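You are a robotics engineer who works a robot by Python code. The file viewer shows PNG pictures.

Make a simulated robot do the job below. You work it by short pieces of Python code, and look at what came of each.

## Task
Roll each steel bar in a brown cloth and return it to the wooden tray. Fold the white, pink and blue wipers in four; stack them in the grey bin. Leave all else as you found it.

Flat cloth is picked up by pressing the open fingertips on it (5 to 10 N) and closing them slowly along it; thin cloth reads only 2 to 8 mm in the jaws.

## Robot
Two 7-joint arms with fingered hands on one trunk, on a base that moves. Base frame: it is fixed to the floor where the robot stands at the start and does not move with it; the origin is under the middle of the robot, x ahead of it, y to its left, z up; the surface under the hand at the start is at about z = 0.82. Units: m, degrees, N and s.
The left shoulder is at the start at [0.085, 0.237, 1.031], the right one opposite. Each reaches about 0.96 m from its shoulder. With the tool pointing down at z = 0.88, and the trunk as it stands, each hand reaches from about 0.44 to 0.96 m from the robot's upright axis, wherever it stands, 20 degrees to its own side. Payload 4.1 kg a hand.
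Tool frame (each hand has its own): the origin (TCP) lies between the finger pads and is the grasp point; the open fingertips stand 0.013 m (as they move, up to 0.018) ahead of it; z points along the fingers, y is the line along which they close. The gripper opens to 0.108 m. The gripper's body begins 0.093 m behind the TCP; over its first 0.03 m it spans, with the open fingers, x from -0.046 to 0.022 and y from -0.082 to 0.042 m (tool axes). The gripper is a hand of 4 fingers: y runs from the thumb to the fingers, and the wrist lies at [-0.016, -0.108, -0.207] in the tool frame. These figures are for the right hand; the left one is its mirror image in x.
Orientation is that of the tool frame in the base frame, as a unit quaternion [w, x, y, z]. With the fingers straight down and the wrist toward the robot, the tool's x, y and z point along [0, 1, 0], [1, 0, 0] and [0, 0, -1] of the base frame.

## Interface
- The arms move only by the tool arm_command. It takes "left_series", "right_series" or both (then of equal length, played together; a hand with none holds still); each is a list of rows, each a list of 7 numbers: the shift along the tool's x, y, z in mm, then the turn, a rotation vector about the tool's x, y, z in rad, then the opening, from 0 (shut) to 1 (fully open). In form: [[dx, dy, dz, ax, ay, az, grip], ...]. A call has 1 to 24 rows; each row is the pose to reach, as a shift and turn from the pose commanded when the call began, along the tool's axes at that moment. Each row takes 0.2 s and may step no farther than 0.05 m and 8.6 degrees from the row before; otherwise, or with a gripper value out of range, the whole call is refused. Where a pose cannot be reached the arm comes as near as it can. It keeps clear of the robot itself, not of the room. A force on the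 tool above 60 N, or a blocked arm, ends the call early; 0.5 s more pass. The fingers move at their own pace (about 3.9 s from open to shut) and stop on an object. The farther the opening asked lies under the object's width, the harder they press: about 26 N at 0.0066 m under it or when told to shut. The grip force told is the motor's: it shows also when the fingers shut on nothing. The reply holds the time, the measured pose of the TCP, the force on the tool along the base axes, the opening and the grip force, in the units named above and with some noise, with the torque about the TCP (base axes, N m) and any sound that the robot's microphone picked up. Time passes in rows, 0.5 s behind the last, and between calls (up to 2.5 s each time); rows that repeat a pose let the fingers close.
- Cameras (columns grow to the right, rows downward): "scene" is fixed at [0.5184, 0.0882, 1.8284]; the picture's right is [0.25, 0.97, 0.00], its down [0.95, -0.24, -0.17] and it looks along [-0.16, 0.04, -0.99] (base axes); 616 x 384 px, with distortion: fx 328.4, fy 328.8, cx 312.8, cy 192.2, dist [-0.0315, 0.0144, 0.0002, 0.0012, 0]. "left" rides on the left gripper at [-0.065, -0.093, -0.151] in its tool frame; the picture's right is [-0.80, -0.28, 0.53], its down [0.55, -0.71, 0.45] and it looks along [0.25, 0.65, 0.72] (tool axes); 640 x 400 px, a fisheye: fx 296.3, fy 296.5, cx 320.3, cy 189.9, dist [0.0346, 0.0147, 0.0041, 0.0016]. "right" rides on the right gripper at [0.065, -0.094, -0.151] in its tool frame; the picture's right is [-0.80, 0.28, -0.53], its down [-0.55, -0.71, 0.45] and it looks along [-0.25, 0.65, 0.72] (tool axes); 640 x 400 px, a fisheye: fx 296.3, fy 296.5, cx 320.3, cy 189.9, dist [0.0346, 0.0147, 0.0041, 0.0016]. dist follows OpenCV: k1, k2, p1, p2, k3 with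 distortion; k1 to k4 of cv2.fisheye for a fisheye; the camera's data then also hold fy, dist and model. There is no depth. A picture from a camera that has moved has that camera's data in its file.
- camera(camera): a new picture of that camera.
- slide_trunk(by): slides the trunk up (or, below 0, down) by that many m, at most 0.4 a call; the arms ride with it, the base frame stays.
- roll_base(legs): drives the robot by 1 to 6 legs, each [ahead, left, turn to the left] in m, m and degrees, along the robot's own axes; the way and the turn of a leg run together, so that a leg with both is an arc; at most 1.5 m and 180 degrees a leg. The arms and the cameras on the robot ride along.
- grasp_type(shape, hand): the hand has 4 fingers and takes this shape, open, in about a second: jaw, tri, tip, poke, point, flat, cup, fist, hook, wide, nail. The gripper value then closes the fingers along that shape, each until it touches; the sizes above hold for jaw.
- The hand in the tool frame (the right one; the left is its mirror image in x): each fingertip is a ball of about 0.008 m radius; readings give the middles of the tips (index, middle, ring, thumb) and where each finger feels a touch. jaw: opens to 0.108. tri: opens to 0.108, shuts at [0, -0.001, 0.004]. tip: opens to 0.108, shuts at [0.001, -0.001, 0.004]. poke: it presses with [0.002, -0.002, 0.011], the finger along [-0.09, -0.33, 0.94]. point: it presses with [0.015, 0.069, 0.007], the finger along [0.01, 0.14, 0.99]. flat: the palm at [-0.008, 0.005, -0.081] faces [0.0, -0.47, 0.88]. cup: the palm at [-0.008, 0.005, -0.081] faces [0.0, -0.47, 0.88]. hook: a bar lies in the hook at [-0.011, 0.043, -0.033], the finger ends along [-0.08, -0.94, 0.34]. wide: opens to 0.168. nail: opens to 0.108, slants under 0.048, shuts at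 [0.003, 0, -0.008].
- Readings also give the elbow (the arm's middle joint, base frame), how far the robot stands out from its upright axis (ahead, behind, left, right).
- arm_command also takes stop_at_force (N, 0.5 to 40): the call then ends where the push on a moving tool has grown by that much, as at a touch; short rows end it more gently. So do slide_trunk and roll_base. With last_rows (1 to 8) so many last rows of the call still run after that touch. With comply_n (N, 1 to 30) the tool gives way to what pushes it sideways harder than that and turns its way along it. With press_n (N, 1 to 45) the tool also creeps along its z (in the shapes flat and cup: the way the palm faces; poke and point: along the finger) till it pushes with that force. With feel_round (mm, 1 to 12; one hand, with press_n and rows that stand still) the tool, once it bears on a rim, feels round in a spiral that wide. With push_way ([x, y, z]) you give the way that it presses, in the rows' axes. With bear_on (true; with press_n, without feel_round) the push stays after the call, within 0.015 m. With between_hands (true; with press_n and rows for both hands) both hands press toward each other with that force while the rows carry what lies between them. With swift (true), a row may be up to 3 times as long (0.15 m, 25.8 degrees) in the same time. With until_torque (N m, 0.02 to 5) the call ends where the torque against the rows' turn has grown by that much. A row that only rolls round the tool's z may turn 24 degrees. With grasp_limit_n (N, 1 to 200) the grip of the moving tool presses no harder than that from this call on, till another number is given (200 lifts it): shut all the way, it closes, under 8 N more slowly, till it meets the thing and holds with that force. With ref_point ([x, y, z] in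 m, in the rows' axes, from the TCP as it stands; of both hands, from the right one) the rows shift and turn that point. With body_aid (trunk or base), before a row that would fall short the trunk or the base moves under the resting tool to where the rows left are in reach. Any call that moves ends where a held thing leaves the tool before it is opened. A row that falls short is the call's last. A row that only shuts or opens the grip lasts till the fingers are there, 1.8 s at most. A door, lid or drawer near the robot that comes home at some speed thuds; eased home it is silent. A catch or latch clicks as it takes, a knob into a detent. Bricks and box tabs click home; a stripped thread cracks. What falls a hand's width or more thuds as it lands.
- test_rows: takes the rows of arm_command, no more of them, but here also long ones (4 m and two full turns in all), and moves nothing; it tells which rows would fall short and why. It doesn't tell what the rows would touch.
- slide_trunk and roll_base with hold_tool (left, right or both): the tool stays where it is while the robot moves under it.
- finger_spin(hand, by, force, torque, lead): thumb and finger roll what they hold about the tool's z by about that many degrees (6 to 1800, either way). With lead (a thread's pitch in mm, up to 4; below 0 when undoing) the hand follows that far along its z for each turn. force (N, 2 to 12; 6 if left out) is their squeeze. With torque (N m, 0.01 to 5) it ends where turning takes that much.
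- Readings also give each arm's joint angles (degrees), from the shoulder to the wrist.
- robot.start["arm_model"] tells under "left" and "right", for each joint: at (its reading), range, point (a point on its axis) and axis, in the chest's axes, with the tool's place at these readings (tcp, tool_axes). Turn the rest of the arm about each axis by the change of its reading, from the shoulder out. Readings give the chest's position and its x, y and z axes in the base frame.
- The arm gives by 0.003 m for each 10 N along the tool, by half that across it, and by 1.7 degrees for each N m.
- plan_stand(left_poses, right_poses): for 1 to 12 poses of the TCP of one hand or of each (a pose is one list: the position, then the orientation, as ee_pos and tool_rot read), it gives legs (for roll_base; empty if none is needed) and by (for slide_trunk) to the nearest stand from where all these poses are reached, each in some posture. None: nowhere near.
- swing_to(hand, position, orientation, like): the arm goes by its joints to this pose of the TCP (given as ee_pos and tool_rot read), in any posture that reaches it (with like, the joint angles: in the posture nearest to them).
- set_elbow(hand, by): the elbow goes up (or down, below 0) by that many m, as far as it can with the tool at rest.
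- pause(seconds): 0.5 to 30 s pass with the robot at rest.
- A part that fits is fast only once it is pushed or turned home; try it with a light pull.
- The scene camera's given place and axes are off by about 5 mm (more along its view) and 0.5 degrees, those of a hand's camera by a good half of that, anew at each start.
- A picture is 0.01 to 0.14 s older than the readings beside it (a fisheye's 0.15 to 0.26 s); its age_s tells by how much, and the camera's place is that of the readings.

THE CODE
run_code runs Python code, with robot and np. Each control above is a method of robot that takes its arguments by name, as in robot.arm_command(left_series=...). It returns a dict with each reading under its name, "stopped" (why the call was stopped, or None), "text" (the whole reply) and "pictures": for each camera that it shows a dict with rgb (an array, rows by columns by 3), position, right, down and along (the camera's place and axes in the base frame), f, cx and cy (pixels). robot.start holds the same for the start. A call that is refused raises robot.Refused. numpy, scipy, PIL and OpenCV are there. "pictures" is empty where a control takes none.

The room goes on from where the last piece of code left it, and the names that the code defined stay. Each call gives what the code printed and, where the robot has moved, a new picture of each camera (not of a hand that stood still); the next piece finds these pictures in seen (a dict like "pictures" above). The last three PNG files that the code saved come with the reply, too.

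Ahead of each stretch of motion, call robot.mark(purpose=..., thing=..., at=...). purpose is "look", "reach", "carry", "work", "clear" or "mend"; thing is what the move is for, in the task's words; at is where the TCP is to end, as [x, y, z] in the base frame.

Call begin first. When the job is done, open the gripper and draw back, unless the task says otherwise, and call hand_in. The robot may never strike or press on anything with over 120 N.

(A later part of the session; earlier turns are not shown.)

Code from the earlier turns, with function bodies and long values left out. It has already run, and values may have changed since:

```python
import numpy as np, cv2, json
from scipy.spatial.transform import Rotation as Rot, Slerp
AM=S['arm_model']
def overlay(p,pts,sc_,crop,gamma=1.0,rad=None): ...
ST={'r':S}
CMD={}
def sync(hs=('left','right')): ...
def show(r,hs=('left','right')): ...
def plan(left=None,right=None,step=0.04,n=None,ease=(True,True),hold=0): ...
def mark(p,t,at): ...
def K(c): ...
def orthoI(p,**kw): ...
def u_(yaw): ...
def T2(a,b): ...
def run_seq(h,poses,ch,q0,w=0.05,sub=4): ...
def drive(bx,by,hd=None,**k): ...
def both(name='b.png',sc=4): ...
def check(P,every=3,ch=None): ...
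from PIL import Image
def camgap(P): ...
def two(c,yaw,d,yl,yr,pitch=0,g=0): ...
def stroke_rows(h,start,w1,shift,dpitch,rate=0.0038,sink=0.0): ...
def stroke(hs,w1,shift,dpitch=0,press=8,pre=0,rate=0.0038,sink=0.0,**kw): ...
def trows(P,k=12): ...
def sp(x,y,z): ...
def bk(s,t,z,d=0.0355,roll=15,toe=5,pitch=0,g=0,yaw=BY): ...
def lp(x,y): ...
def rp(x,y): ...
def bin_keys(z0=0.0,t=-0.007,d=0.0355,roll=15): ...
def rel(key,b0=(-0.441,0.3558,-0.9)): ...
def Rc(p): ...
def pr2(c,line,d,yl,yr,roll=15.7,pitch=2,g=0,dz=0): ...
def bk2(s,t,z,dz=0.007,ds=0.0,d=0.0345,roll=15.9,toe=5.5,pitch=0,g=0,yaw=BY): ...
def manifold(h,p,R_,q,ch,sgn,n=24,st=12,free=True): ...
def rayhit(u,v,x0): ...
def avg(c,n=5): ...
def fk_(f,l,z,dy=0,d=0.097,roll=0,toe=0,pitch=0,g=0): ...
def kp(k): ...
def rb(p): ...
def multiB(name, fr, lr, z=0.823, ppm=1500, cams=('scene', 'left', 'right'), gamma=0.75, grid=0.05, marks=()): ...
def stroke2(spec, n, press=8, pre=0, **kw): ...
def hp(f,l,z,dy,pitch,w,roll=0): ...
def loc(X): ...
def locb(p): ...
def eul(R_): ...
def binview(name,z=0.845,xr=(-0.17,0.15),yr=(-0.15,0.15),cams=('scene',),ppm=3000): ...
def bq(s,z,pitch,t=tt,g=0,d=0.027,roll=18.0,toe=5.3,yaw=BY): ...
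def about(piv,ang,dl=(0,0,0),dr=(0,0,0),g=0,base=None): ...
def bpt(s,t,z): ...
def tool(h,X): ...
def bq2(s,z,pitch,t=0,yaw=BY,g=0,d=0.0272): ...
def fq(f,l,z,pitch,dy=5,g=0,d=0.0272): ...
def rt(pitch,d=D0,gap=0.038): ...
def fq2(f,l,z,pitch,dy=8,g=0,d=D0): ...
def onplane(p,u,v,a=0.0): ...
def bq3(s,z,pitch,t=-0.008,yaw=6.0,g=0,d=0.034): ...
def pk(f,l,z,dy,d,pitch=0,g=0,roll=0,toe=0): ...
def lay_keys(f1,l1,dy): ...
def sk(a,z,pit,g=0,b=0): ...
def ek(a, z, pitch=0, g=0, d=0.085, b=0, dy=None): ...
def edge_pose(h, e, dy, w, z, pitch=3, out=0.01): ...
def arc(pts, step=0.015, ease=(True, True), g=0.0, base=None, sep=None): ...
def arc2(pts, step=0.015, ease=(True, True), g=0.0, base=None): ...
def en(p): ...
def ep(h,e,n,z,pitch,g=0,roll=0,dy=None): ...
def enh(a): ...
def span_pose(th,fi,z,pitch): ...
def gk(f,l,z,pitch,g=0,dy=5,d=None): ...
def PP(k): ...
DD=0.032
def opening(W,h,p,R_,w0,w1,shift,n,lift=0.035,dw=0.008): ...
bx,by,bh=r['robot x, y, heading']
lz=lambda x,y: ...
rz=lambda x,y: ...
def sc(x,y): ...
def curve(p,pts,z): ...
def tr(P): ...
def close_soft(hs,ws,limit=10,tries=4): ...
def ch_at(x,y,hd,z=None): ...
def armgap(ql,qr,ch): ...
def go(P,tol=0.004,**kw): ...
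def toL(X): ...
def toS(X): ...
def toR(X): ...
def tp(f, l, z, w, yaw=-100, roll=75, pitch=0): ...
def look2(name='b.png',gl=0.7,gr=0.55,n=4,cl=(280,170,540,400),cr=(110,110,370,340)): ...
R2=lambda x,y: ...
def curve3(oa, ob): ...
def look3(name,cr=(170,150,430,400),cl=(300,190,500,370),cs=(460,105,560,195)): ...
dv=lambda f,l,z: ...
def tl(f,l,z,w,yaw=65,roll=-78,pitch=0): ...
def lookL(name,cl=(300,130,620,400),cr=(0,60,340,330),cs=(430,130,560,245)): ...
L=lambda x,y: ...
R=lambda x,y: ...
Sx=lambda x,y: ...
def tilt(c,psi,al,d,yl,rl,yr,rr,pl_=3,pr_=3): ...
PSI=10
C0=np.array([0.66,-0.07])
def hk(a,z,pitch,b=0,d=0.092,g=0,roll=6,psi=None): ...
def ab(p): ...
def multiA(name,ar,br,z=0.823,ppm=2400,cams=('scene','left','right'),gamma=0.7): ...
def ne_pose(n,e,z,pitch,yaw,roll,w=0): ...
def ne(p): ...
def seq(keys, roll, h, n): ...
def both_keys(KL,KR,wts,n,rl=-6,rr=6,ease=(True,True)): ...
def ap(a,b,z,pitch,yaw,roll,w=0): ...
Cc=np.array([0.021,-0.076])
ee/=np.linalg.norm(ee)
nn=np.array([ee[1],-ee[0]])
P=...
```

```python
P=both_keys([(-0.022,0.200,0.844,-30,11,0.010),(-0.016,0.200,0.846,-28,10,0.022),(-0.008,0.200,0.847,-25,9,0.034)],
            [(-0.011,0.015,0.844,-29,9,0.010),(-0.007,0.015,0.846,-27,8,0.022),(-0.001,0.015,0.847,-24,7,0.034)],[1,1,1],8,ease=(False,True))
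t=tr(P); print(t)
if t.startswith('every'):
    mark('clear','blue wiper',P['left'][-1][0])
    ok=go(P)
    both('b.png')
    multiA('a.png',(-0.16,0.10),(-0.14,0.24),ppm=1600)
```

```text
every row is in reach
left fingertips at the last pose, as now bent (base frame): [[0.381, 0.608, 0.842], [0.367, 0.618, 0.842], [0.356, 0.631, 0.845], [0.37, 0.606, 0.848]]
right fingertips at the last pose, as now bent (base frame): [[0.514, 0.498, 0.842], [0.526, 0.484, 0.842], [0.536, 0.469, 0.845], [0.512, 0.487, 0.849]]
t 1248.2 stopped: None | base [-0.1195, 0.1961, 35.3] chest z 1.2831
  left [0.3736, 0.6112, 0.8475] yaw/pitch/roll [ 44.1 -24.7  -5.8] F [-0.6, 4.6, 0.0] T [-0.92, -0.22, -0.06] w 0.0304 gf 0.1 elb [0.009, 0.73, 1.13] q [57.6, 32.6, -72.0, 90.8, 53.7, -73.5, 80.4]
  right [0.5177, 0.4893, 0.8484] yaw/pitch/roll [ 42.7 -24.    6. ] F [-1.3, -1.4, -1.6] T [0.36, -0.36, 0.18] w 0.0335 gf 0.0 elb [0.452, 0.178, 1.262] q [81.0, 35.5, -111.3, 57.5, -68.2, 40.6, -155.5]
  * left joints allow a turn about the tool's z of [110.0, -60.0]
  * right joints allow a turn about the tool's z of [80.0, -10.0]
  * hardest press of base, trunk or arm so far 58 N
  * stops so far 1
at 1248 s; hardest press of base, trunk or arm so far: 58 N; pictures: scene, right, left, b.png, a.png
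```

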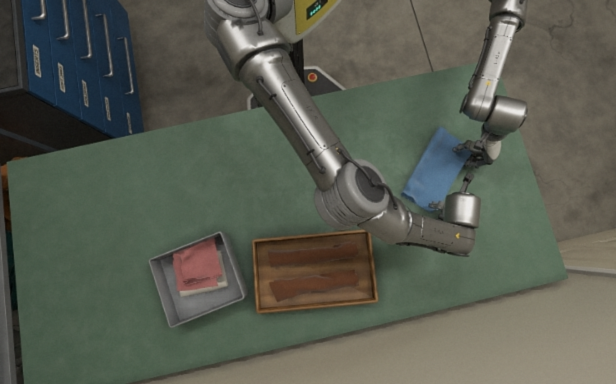

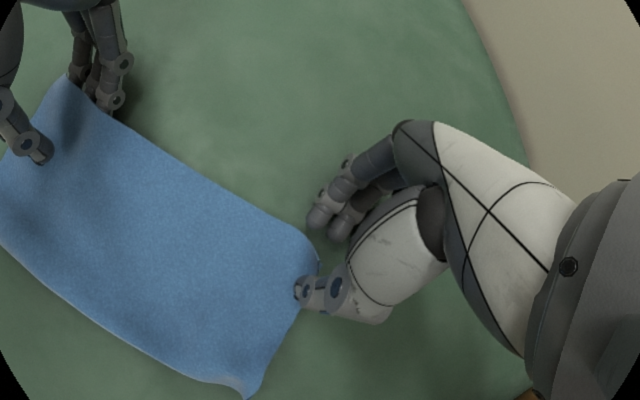

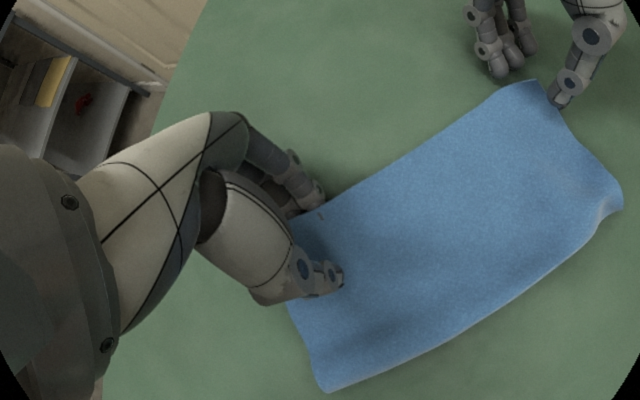

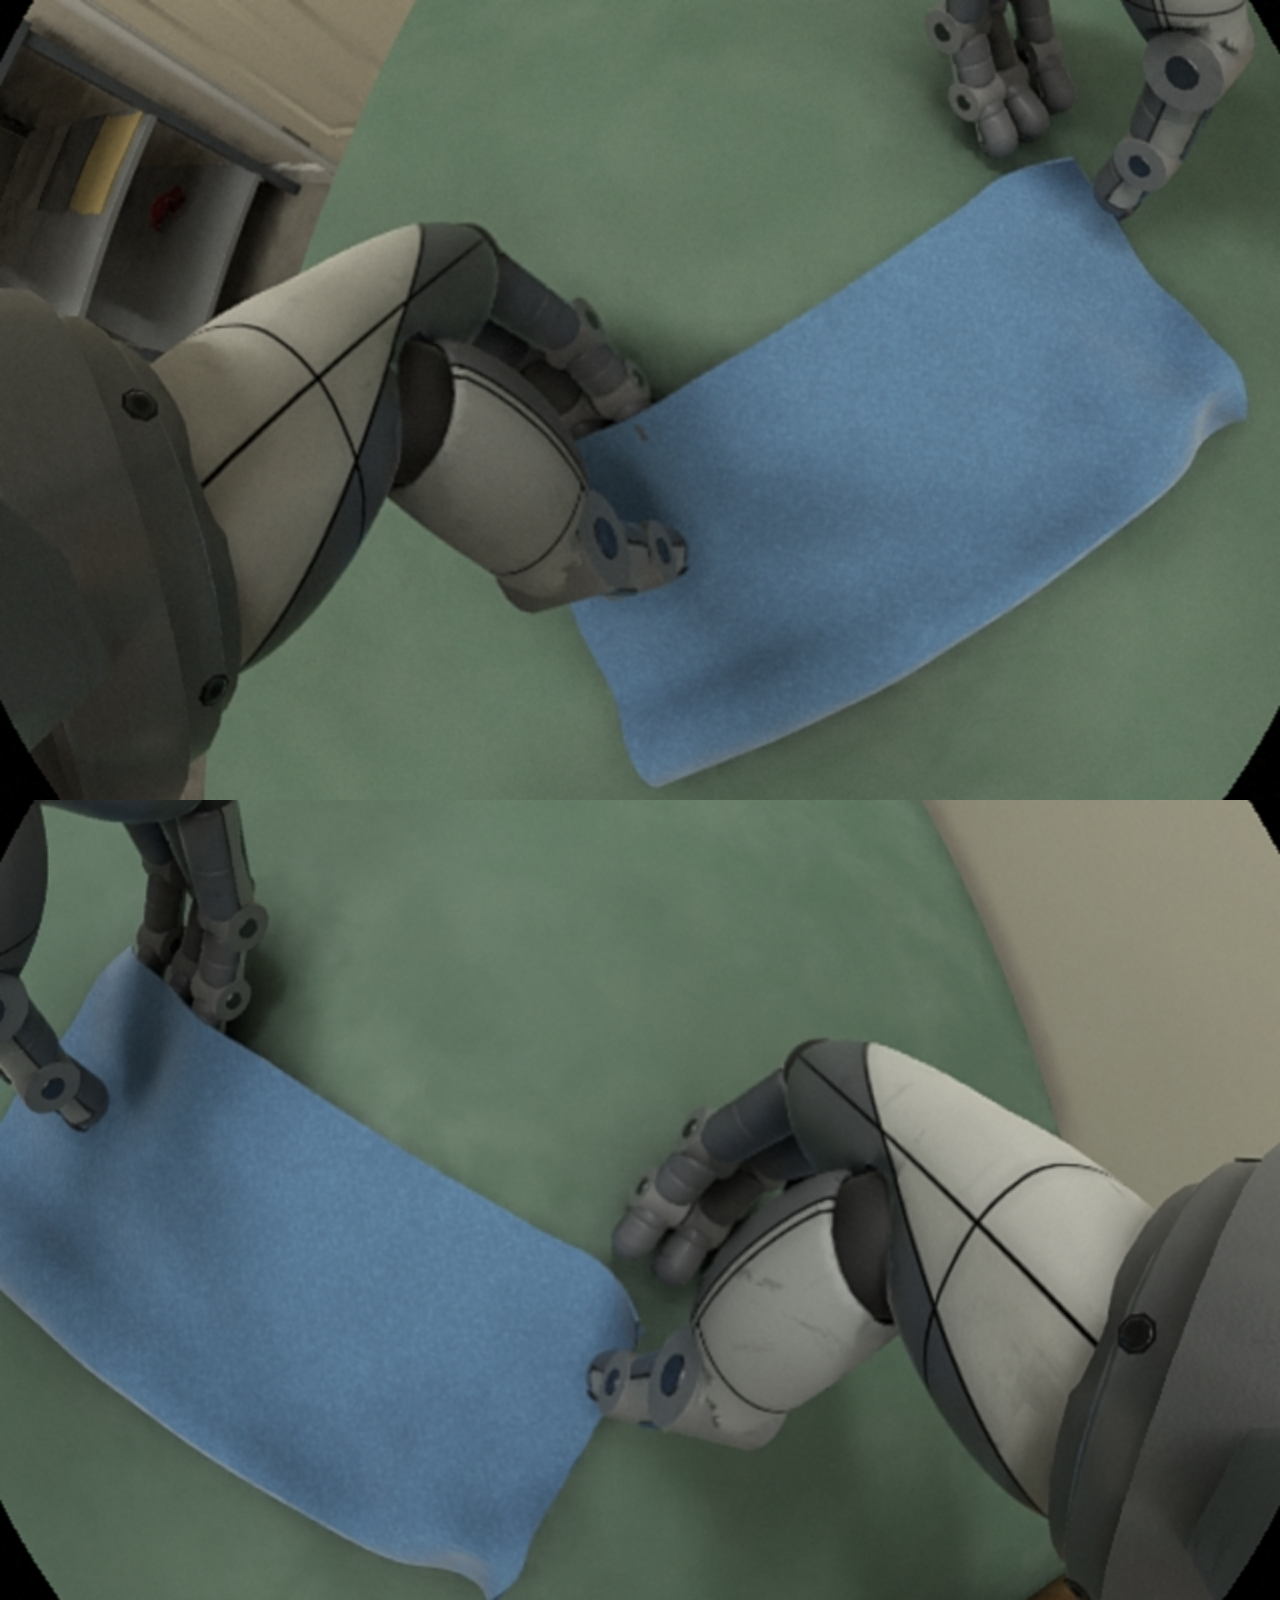

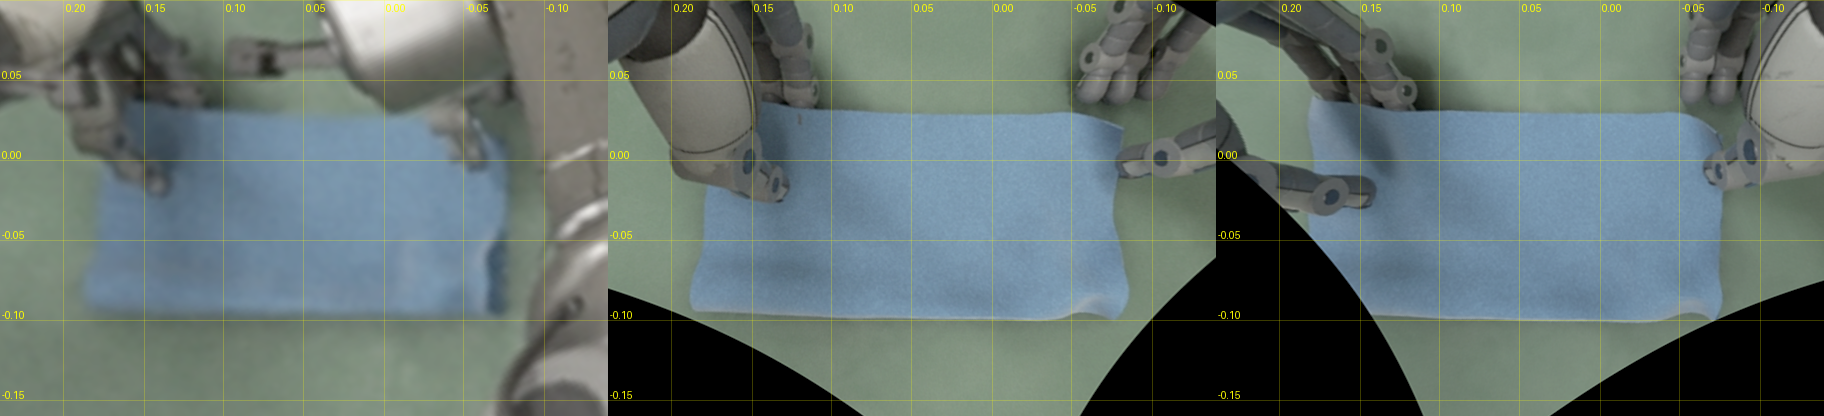

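```python
P=both_keys([(0.004,0.200,0.848,-21,8,0.044),(0.012,0.200,0.856,-17,6,0.048),(0.005,0.205,0.895,-10,0,0.048),(-0.02,0.21,0.955,-2,-10,0.048)],
            [(0.004,0.013,0.849,-20,6,0.044),(0.008,0.010,0.858,-16,4,0.048),(0.0,0.0,0.895,-9,-2,0.048),(-0.03,-0.015,0.955,-2,-12,0.048)],[1.2,1,1.2,1.5],10)
t=tr(P); print(t, camgap(P))
if t.startswith('every'):
    mark('clear','blue wiper',P['left'][-1][0])
    ok=go(P)
    both('b.png')
    multiA('a.png',(-0.16,0.10),(-0.14,0.24),ppm=1600)
```

```text
every row is in reach
left fingertips at the last pose, as now bent (base frame): [[0.383, 0.611, 0.952], [0.376, 0.627, 0.95], [0.369, 0.643, 0.953], [0.335, 0.6, 0.954]]
right fingertips at the last pose, as now bent (base frame): [[0.538, 0.466, 0.952], [0.546, 0.449, 0.95], [0.554, 0.432, 0.953], [0.498, 0.436, 0.954]] 0.09243827086011272
t 1250.7 stopped: None | base [-0.1195, 0.1961, 35.3] chest z 1.2826
  left [0.3583, 0.6089, 0.956] yaw/pitch/roll [25.  -1.7 -5.7] F [-0.4, 2.1, 0.6] T [-0.32, -0.08, -0.21] w 0.0454 gf 0.0 elb [-0.044, 0.776, 1.169] q [58.6, 44.7, -73.0, 115.2, 34.2, -70.8, 80.0]
  right [0.5204, 0.4484, 0.9564] yaw/pitch/roll [23.7 -1.8  6.1] F [-0.8, -0.1, -1.5] T [0.19, -0.19, 0.06] w 0.0467 gf 0.1 elb [0.448, 0.144, 1.411] q [102.3, 46.1, -121.7, 94.6, -119.7, 39.7, -75.1]
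  * left joints allow a turn about the tool's z of [230.0, -100.0]
  * right joints allow a turn about the tool's z of [320.0, -140.0]
  * hardest press of base, trunk or arm so far 58 N
  * stops so far 1
at 1251 s; hardest press of base, trunk or arm so far: 58 N; pictures: scene, right, left, b.png, a.png
```

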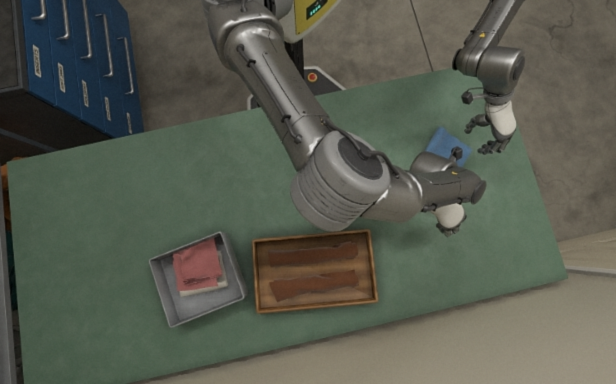

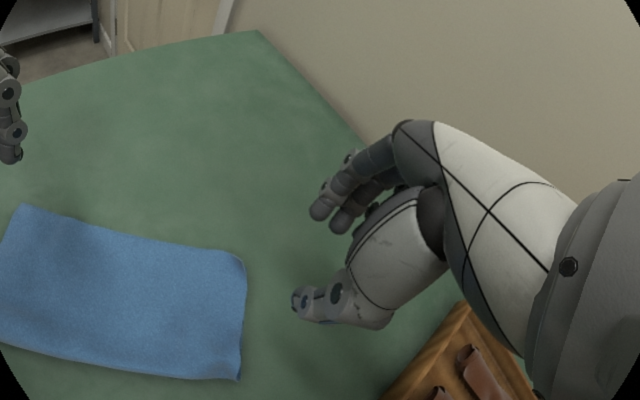

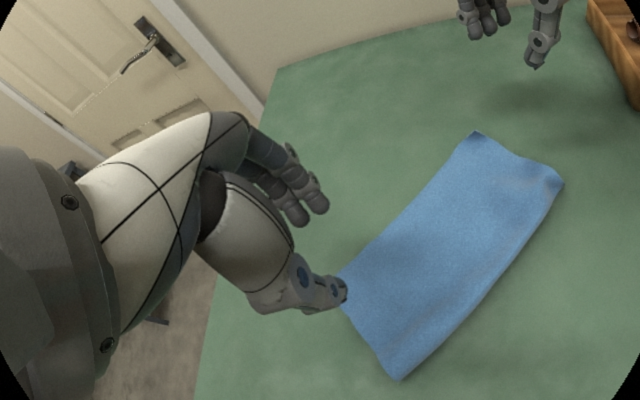

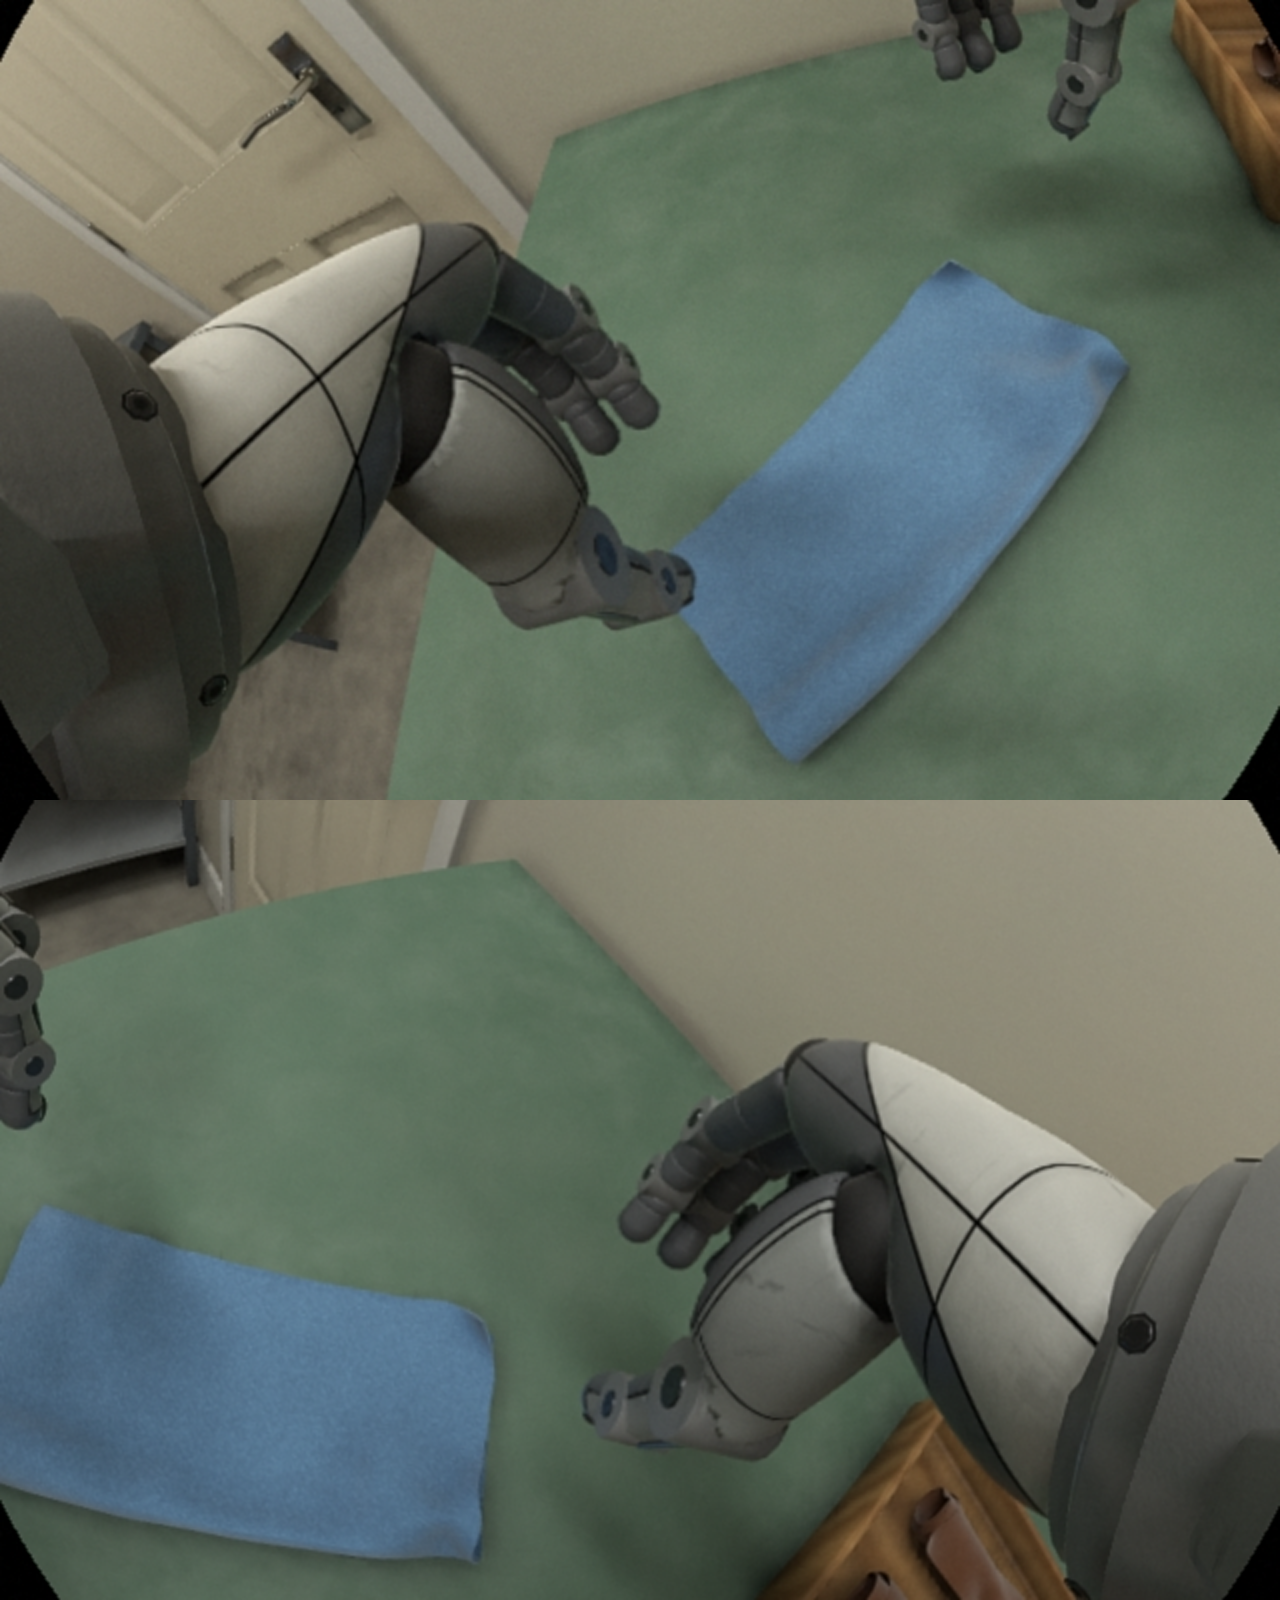

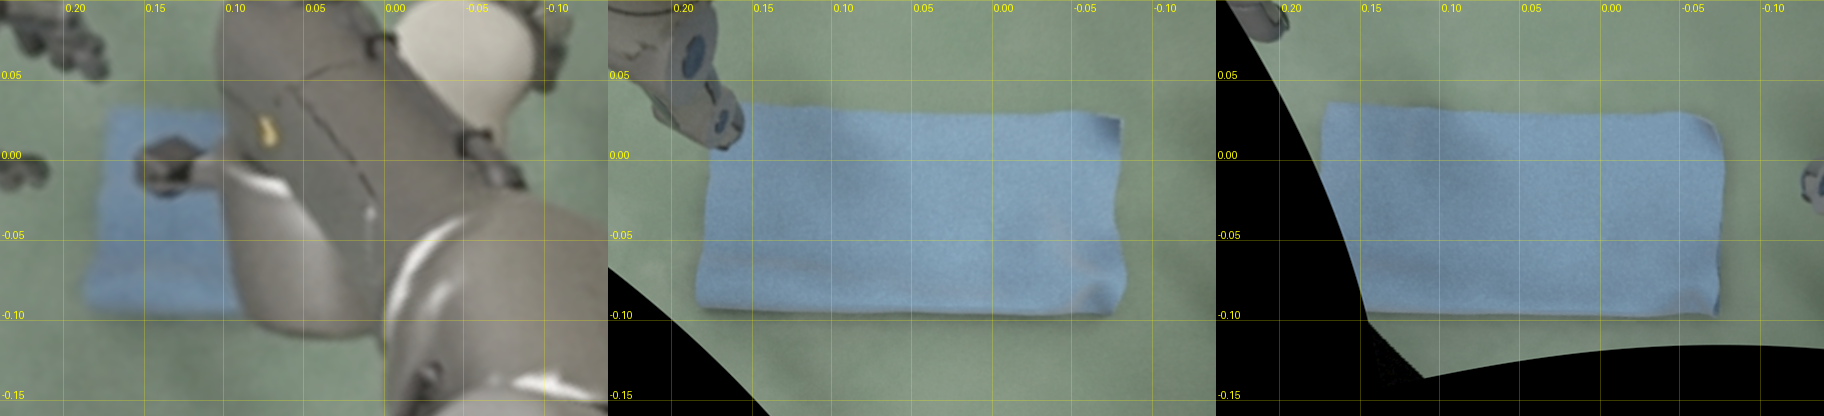

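```python
print(DD)
O=np.array([bx,by,0])+u_(bh)*C0[0]+u_(bh+90)*C0[1]
def W(a,b,z=0.823): return O+u_(bh0+PSI0)*a+u_(bh0+PSI0+90)*b+[0,0,z]
bh0=bh; PSI0=PSI
for a,b in [(-0.034,-0.075),(-0.034,-0.023),(-0.03,0.18)]: print(W(a,b).round(4))
print(ST['r']['robot x, y, heading'], AM['right']['range'], AM['left']['range'])
print(robot.start['text'][:1500] if 'text' in robot.start else '')
```

```text
0.032
[0.489  0.4435 0.823 ]
[0.452  0.4801 0.823 ]
[0.3106 0.6257 0.823 ]
[-0.1195, 0.1961, 35.3] [[-66.0, 170.0], [-23.0, 147.0], [-147.0, 147.0], [2.0, 144.0], [-164.0, 164.0], [-115.0, 115.0], [-172.0, 172.0]] [[-66.0, 170.0], [-23.0, 147.0], [-147.0, 147.0], [2.0, 144.0], [-164.0, 164.0], [-115.0, 115.0], [-172.0, 172.0]]
t: 0.0
left_ee_pos: [0.5851, 0.3354, 0.9605]
left_tool_rot: [-0.001, 0.707, 0.707, -0.001]
left_contact_force: [0.0, 0.0, 0.0]
left_torque: [0.0, 0.0, 0.0]
left_gripper_width: 0.1076
left_gripper_force: 0.1
left_shape: jaw
left_fingertips: [[-0.0095, 0.0606, 0.0041], [0.0094, 0.0621, 0.0038], [0.0273, 0.0615, -0.0002], [0.007, -0.0612, 0.0021]]
left_joint angles: [45.0, 64.4, -12.7, 128.5, 63.8, -103.7, 52.4]
left_elbow: [0.295, 0.55, 0.9551]
right_ee_pos: [0.6654, -0.1094, 1.0592]
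right_tool_rot: [-0.001, 0.707, 0.707, -0.001]
right_contact_force: [0.0, 0.0, 0.0]
right_torque: [0.0, 0.0, 0.0]
right_gripper_width: 0.1079
right_gripper_force: 0.0
right_shape: jaw
right_fingertips: [[0.0089, 0.0616, 0.0038], [-0.0097, 0.0614, 0.0038], [-0.0273, 0.0617, -0.0007], [-0.0075, -0.0618, 0.0017]]
right_joint angles: [97.0, 53.0, -56.7, 86.2, -106.0, 91.7, -127.8]
right_elbow: [0.413, -0.409, 1.162]
trunk travel left (down, up): [-0.532, 0.408]
robot x, y, heading: [-0.0019, -0.0042, -0.3]
stands out: [0.75, 0.29, 0.63, 0.49]
chest position: [0.0044, 0.0008, 1.0247]
chest axes: [[1.0, 0.0, -0.0042], [0.0, 1.0, -0.0008], [0.0042, 0.0008, 1.0]]
at 1251 s; hardest press of base, trunk or arm so far: 58 N; pictures: none, as the robot has not moved
```

```python
YS=-44.7
def sk(b,z,pitch,g=0,a=-0.035,d=0.032,yaw=YS): return [*W(a,b,z),yaw,d,*rt(max(pitch,-10),d),pitch,g]
keys=[sk(-0.023,0.90,3.5,0.444),sk(-0.023,0.8395,3.5,0.444),sk(-0.006,0.835,4.5),sk(0.0,0.87,6),sk(0.04,0.97,12),sk(0.06,1.10,17)]
for (x,y,hd) in [(-0.12,0.40,0),(-0.12,0.40,-15),(-0.12,0.42,-25),(-0.15,0.30,0),(-0.12,0.30,10),(-0.12,0.196,20),(-0.12,0.196,5)]:
    for cz in (1.13,1.283):
        ch=ch_at(x,y,hd,cz); res={}
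        for i,h in enumerate(('left','right')):
            res[h]=run_seq(h,[PP(k)[i] for k in keys],ch,ST['r'][h+'_joint angles'],w=0.02,sub=4)
        print((x,y,hd,cz),[(h,'err %.4f'%max(o[0] for o in res[h]),[round(o[1]) for o in res[h]],min(o[3] for o in res[h])) for h in res],'gap',[round(armgap(a[4],b[4],ch),3) for a,b in zip(res['left'],res['right'])][1::2])
```

```text
(-0.12, 0.4, 0, 1.13) [('left', 'err 0.0000', [24, 25, 25, 22, 13, 11], 0.135), ('right', 'err 0.0000', [31, 32, 35, 34, 28, 23], 0.137)] gap [np.float64(0.033), np.float64(0.031), np.float64(0.043)]
(-0.12, 0.4, 0, 1.283) [('left', 'err 0.0000', [15, 14, 14, 14, 14, 9], 0.148), ('right', 'err 0.0000', [31, 30, 27, 27, 24, 25], 0.148)] gap [np.float64(0.024), np.float64(0.021), np.float64(0.027)]
(-0.12, 0.4, -15, 1.13) [('left', 'err 0.0000', [14, 14, 15, 12, 4, 3], 0.133), ('right', 'err 0.0000', [30, 25, 22, 23, 23, 25], 0.119)] gap [np.float64(0.054), np.float64(0.052), np.float64(0.038)]
(-0.12, 0.4, -15, 1.283) [('left', 'err 0.0000', [8, 6, 5, 5, 0, -5], 0.148), ('right', 'err 0.0000', [21, 16, 13, 14, 12, 13], 0.148)] gap [np.float64(0.058), np.float64(0.055), np.float64(0.043)]
(-0.12, 0.42, -25, 1.13) [('left', 'err 0.0132', [8, 9, 5, 4, -6, 0], 0.131), ('right', 'err 0.0000', [23, 19, 16, 17, 18, 21], 0.139)] gap [np.float64(0.076), np.float64(0.076), np.float64(0.04)]
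(-0.12, 0.42, -25, 1.283) [('left', 'err 0.0000', [3, 1, 0, 0, -7, -12], 0.134), ('right', 'err 0.0000', [14, 10, 7, 8, 7, 8], 0.148)] gap [np.float64(0.086), np.float64(0.086), np.float64(0.089)]
(-0.15, 0.3, 0, 1.13) [('left', 'err 0.0000', [26, 29, 29, 29, 25, 24], 0.136), ('right', 'err 0.0000', [31, 27, 24, 25, 24, 22], 0.115)] gap [np.float64(0.022), np.float64(0.021), np.float64(0.037)]
(-0.15, 0.3, 0, 1.283) [('left', 'err 0.0000', [17, 17, 18, 19, 20, 21], 0.148), ('right', 'err 0.0000', [23, 18, 16, 16, 14, 15], 0.148)] gap [np.float64(0.017), np.float64(0.016), np.float64(0.021)]
(-0.12, 0.3, 10, 1.13) [('left', 'err 0.0000', [27, 33, 33, 33, 26, 25], 0.137), ('right', 'err 0.0000', [28, 30, 33, 31, 25, 20], 0.134)] gap [np.float64(0.009), np.float64(0.009), np.float64(0.029)]
(-0.12, 0.3, 10, 1.283) [('left', 'err 0.0000', [21, 21, 22, 23, 25, 23], 0.148), ('right', 'err 0.0000', [29, 28, 25, 25, 22, 22], 0.148)] gap [np.float64(0.003), np.float64(0.002), np.float64(0.01)]
(-0.12, 0.196, 20, 1.13) [('left', 'err 0.0000', [30, 46, 46, 48, 44, 43], 0.14), ('right', 'err 0.0000', [26, 28, 30, 29, 22, 16], 0.132)] gap [np.float64(0.011), np.float64(0.011), np.float64(0.031)]
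(-0.12, 0.196, 20, 1.283) [('left', 'err 0.0000', [23, 38, 40, 42, 44, 42], 0.148), ('right', 'err 0.0000', [29, 26, 23, 23, 20, 18], 0.148)] gap [np.float64(0.022), np.float64(0.021), np.float64(0.02)]
(-0.12, 0.196, 5, 1.13) [('left', 'err 0.0000', [26, 36, 36, 38, 33, 33], 0.138), ('right', 'err 0.0000', [22, 18, 15, 15, 14, 14], 0.106)] gap [np.float64(0.022), np.float64(0.023), np.float64(0.044)]
(-0.12, 0.196, 5, 1.283) [('left', 'err 0.0000', [16, 27, 29, 31, 33, 33], 0.148), ('right', 'err 0.0000', [13, 9, 6, 6, 4, 5], 0.148)] gap [np.float64(0.03), np.float64(0.029), np.float64(0.035)]
at 1251 s; hardest press of base, trunk or arm so far: 58 N; pictures: none, as the robot has not moved
```

```python
mark('reach','blue wiper: end of the strip',W(-0.035,-0.023,0.84))
r=drive(-0.13,0.39,-4.0)
bx,by,bh=ST['r']['robot x, y, heading']
print(bx,by,bh)
both('b.png')
```

```text
t 1253.1 stopped: None | base [-0.1254, 0.3903, -4.8] chest z 1.2827
  left [0.5028, 0.4035, 0.9562] yaw/pitch/roll [-14.6  -1.8  -5.7] F [1.5, 1.3, 0.5] T [-0.26, 0.22, -0.12] w 0.0454 gf 0.1 elb [0.3, 0.789, 1.169] q [58.6, 44.7, -73.0, 115.3, 34.4, -70.8, 80.0]
  right [0.5252, 0.1765, 0.9567] yaw/pitch/roll [-15.9  -1.8   6. ] F [-1.3, 0.8, -1.4] T [-0.05, -0.28, 0.06] w 0.0467 gf 0.1 elb [0.276, -0.011, 1.412] q [102.3, 46.0, -121.8, 94.6, -119.5, 39.7, -75.3]
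  * hardest press of base, trunk or arm so far 58 N
  * stops so far 1
-0.1254 0.3903 -4.8
at 1253 s; hardest press of base, trunk or arm so far: 58 N; pictures: scene, right, left, b.png
```

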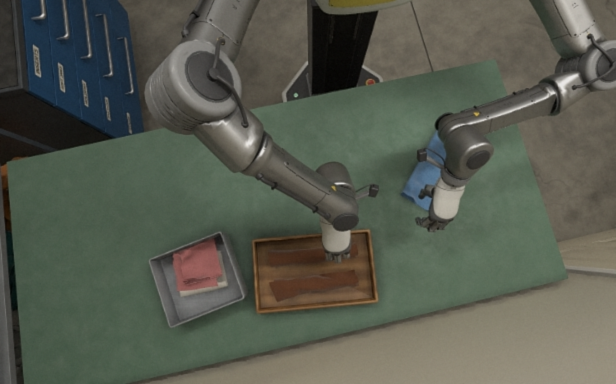

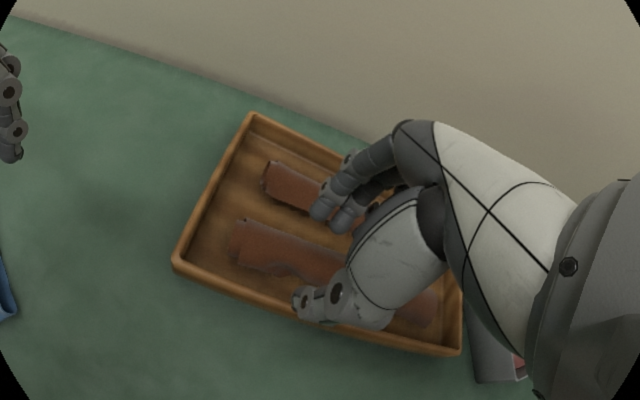

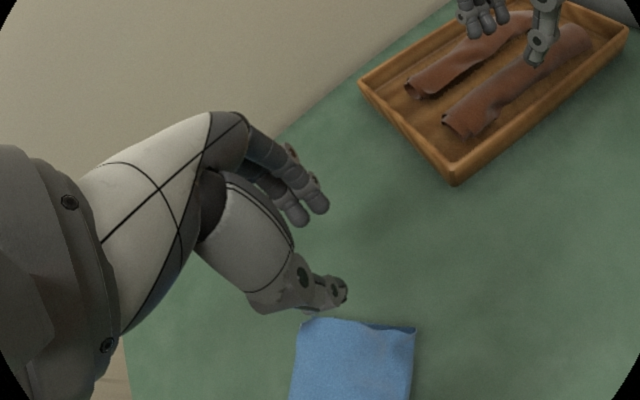

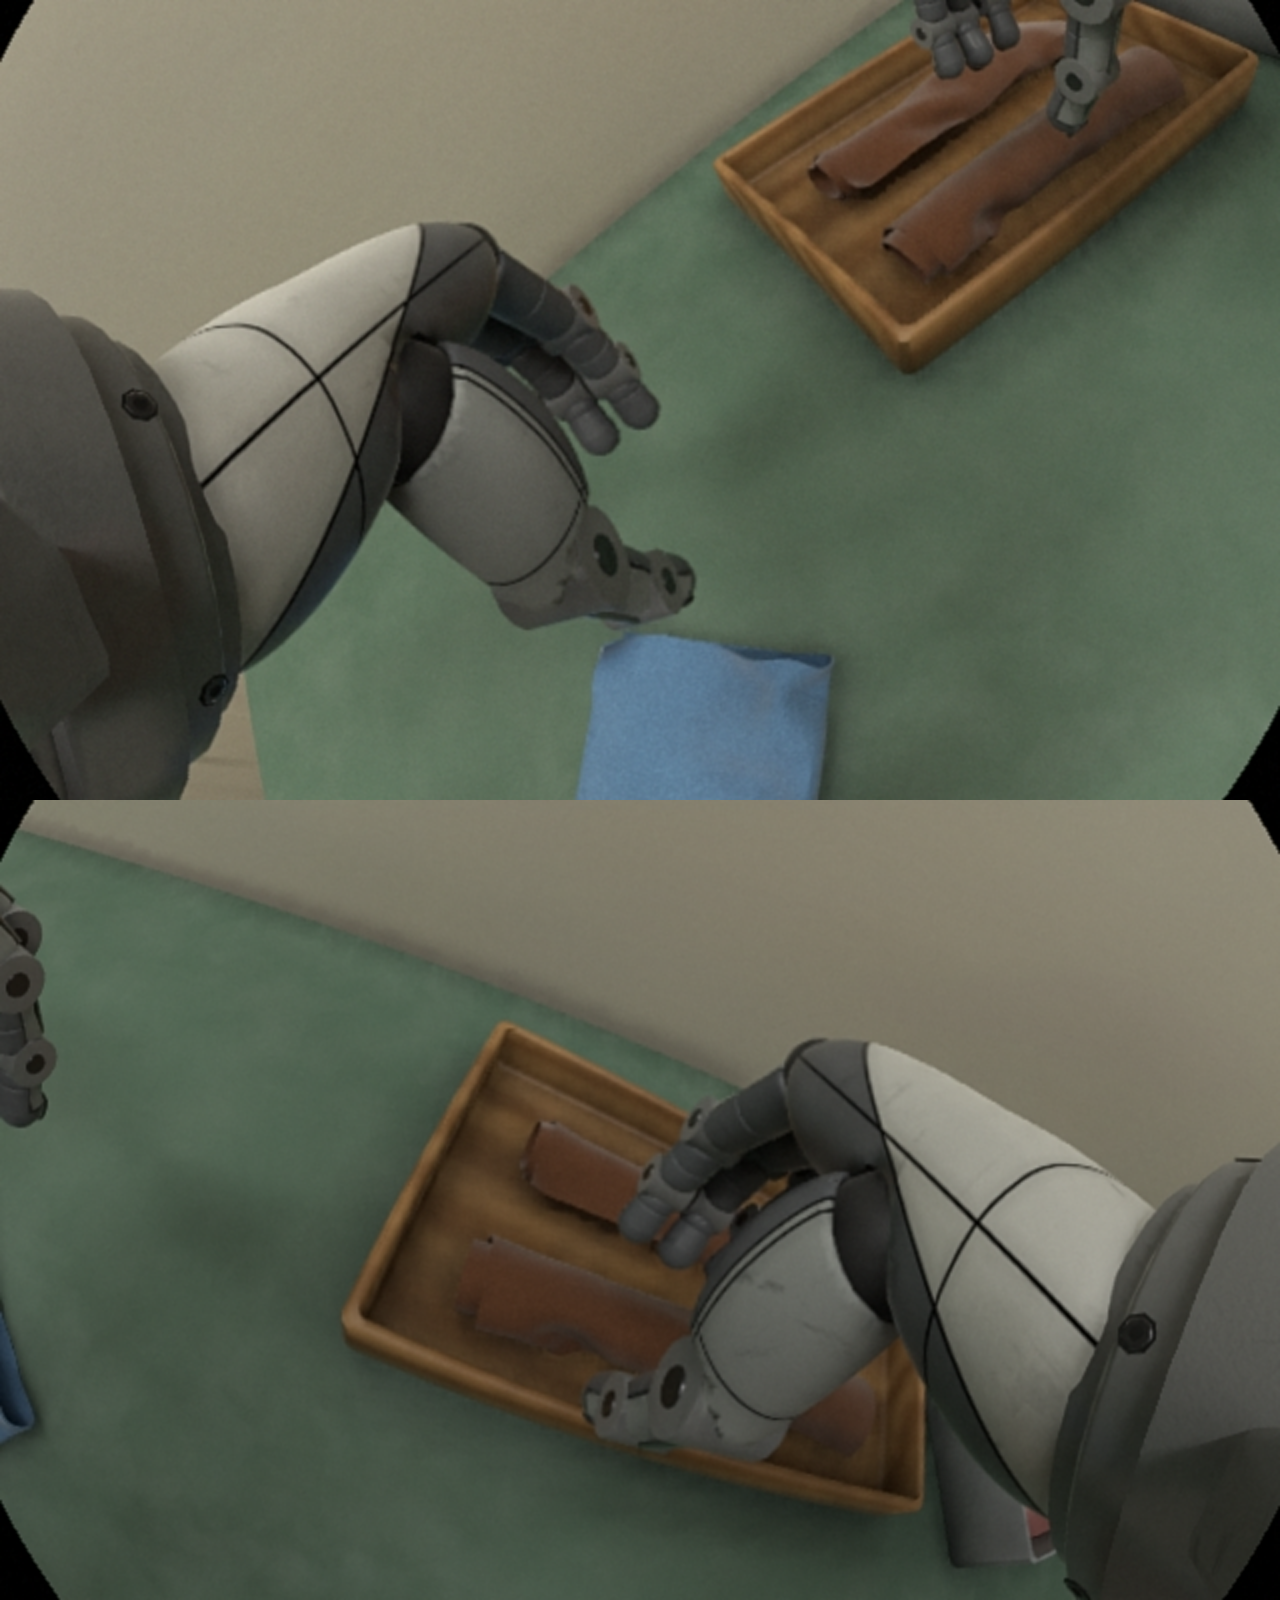

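```python
k1=sk(-0.023,1.055,3.5,0.048/0.108)
L,R=PP(k1)
P=plan(left=[L],right=[R],step=0.04)
t=tr(P); print(len(P['left']),t,camgap(P)); check(P)
```

```text
10 every row is in reach
left fingertips at the last pose, as now bent (base frame): [[0.487, 0.472, 1.055], [0.501, 0.484, 1.05], [0.515, 0.494, 1.05], [0.455, 0.528, 1.049]]
right fingertips at the last pose, as now bent (base frame): [[0.459, 0.444, 1.056], [0.448, 0.431, 1.051], [0.437, 0.415, 1.05], [0.403, 0.475, 1.05]] 0.038127249748701214
left err 0.0000 margin [(24, 3), (22, 3), (22, 3), (23, 3)] clear 0.275 [ 63.  71. -67. 121.  85. -41.  23.]
right err 0.0000 margin [(31, 2), (41, 3), (33, 5), (33, 5)] clear 0.249 [ 112.   16. -100.   96. -110.   81.  -33.]
at 1253 s; hardest press of base, trunk or arm so far: 58 N; pictures: scene
```

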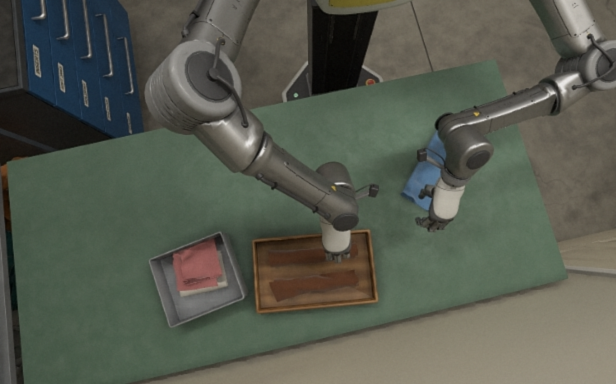

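```python
mark('reach','blue wiper: end of the strip',W(-0.035,-0.023,0.84))
ok=go(P)
if ok:
    r=robot.slide_trunk(by=-0.155); ST['r']=r; sync(); show(r)
    def multiW(name,ar,br,z=0.823,ppm=1900,cams=('scene','left','right'),gamma=0.7):
        ims=[]
        for c in cams:
            p=dict(K(c)); Rz=Rot.from_euler('z',-YS,degrees=True)
            p['position']=Rz.apply(np.array(p['position'])-O)
            for k in ('right','down','along'): p[k]=Rz.apply(np.array(p[k]))
            ims.append(orthoI(p,xr=ar,yr=br,z=z,ppm=ppm,gamma=gamma,marks=[],grid=0.05))
        Image.fromarray(np.hstack(ims)).save(name)
    both('b.png')
    multiW('a.png',(-0.22,0.13),(-0.16,0.10),ppm=2200)
```

```text
t 1256.2 stopped: None | base [-0.1254, 0.3902, -4.8] chest z 1.2832
  left [0.4745, 0.5029, 1.0549] yaw/pitch/roll [-50.8   3.6 -15.6] F [1.3, 4.6, -0.4] T [-0.96, 0.1, -0.28] w 0.0454 gf 0.1 elb [0.234, 0.906, 1.288] q [64.4, 70.9, -67.8, 121.0, 85.1, -40.0, 23.2]
  right [0.4296, 0.4564, 1.0549] yaw/pitch/roll [-38.7   3.5  15.5] F [-0.8, 1.2, -0.6] T [-0.05, -0.06, -0.13] w 0.0468 gf 0.0 elb [0.3, 0.209, 1.442] q [113.8, 15.7, -101.6, 96.7, -109.0, 79.7, -31.6]
  * left joints allow a turn about the tool's z of [190.0, -20.0]
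  * right joints allow a turn about the tool's z of [240.0, -190.0]
  * hardest press of base, trunk or arm so far 58 N
  * stops so far 1
t 1258.6 stopped: None | base [-0.1254, 0.3902, -4.8] chest z 1.1278
  left [0.4734, 0.5024, 0.9004] yaw/pitch/roll [-50.8   3.7 -15.6] F [2.2, 3.4, 0.3] T [-0.6, 0.15, -0.32] w 0.0454 gf 0.0 elb [0.234, 0.906, 1.135] q [64.8, 71.1, -68.3, 121.0, 85.2, -39.7, 23.3]
  right [0.4286, 0.4567, 0.9014] yaw/pitch/roll [-38.7   3.5  15.7] F [-1.3, -0.2, 0.1] T [-0.03, 0.0, 0.16] w 0.0468 gf 0.1 elb [0.299, 0.21, 1.289] q [114.3, 15.7, -101.9, 96.6, -108.6, 79.3, -31.5]
  * hardest press of base, trunk or arm so far 58 N
  * stops so far 1
at 1259 s; hardest press of base, trunk or arm so far: 58 N; pictures: scene, right, left, b.png, a.png
```

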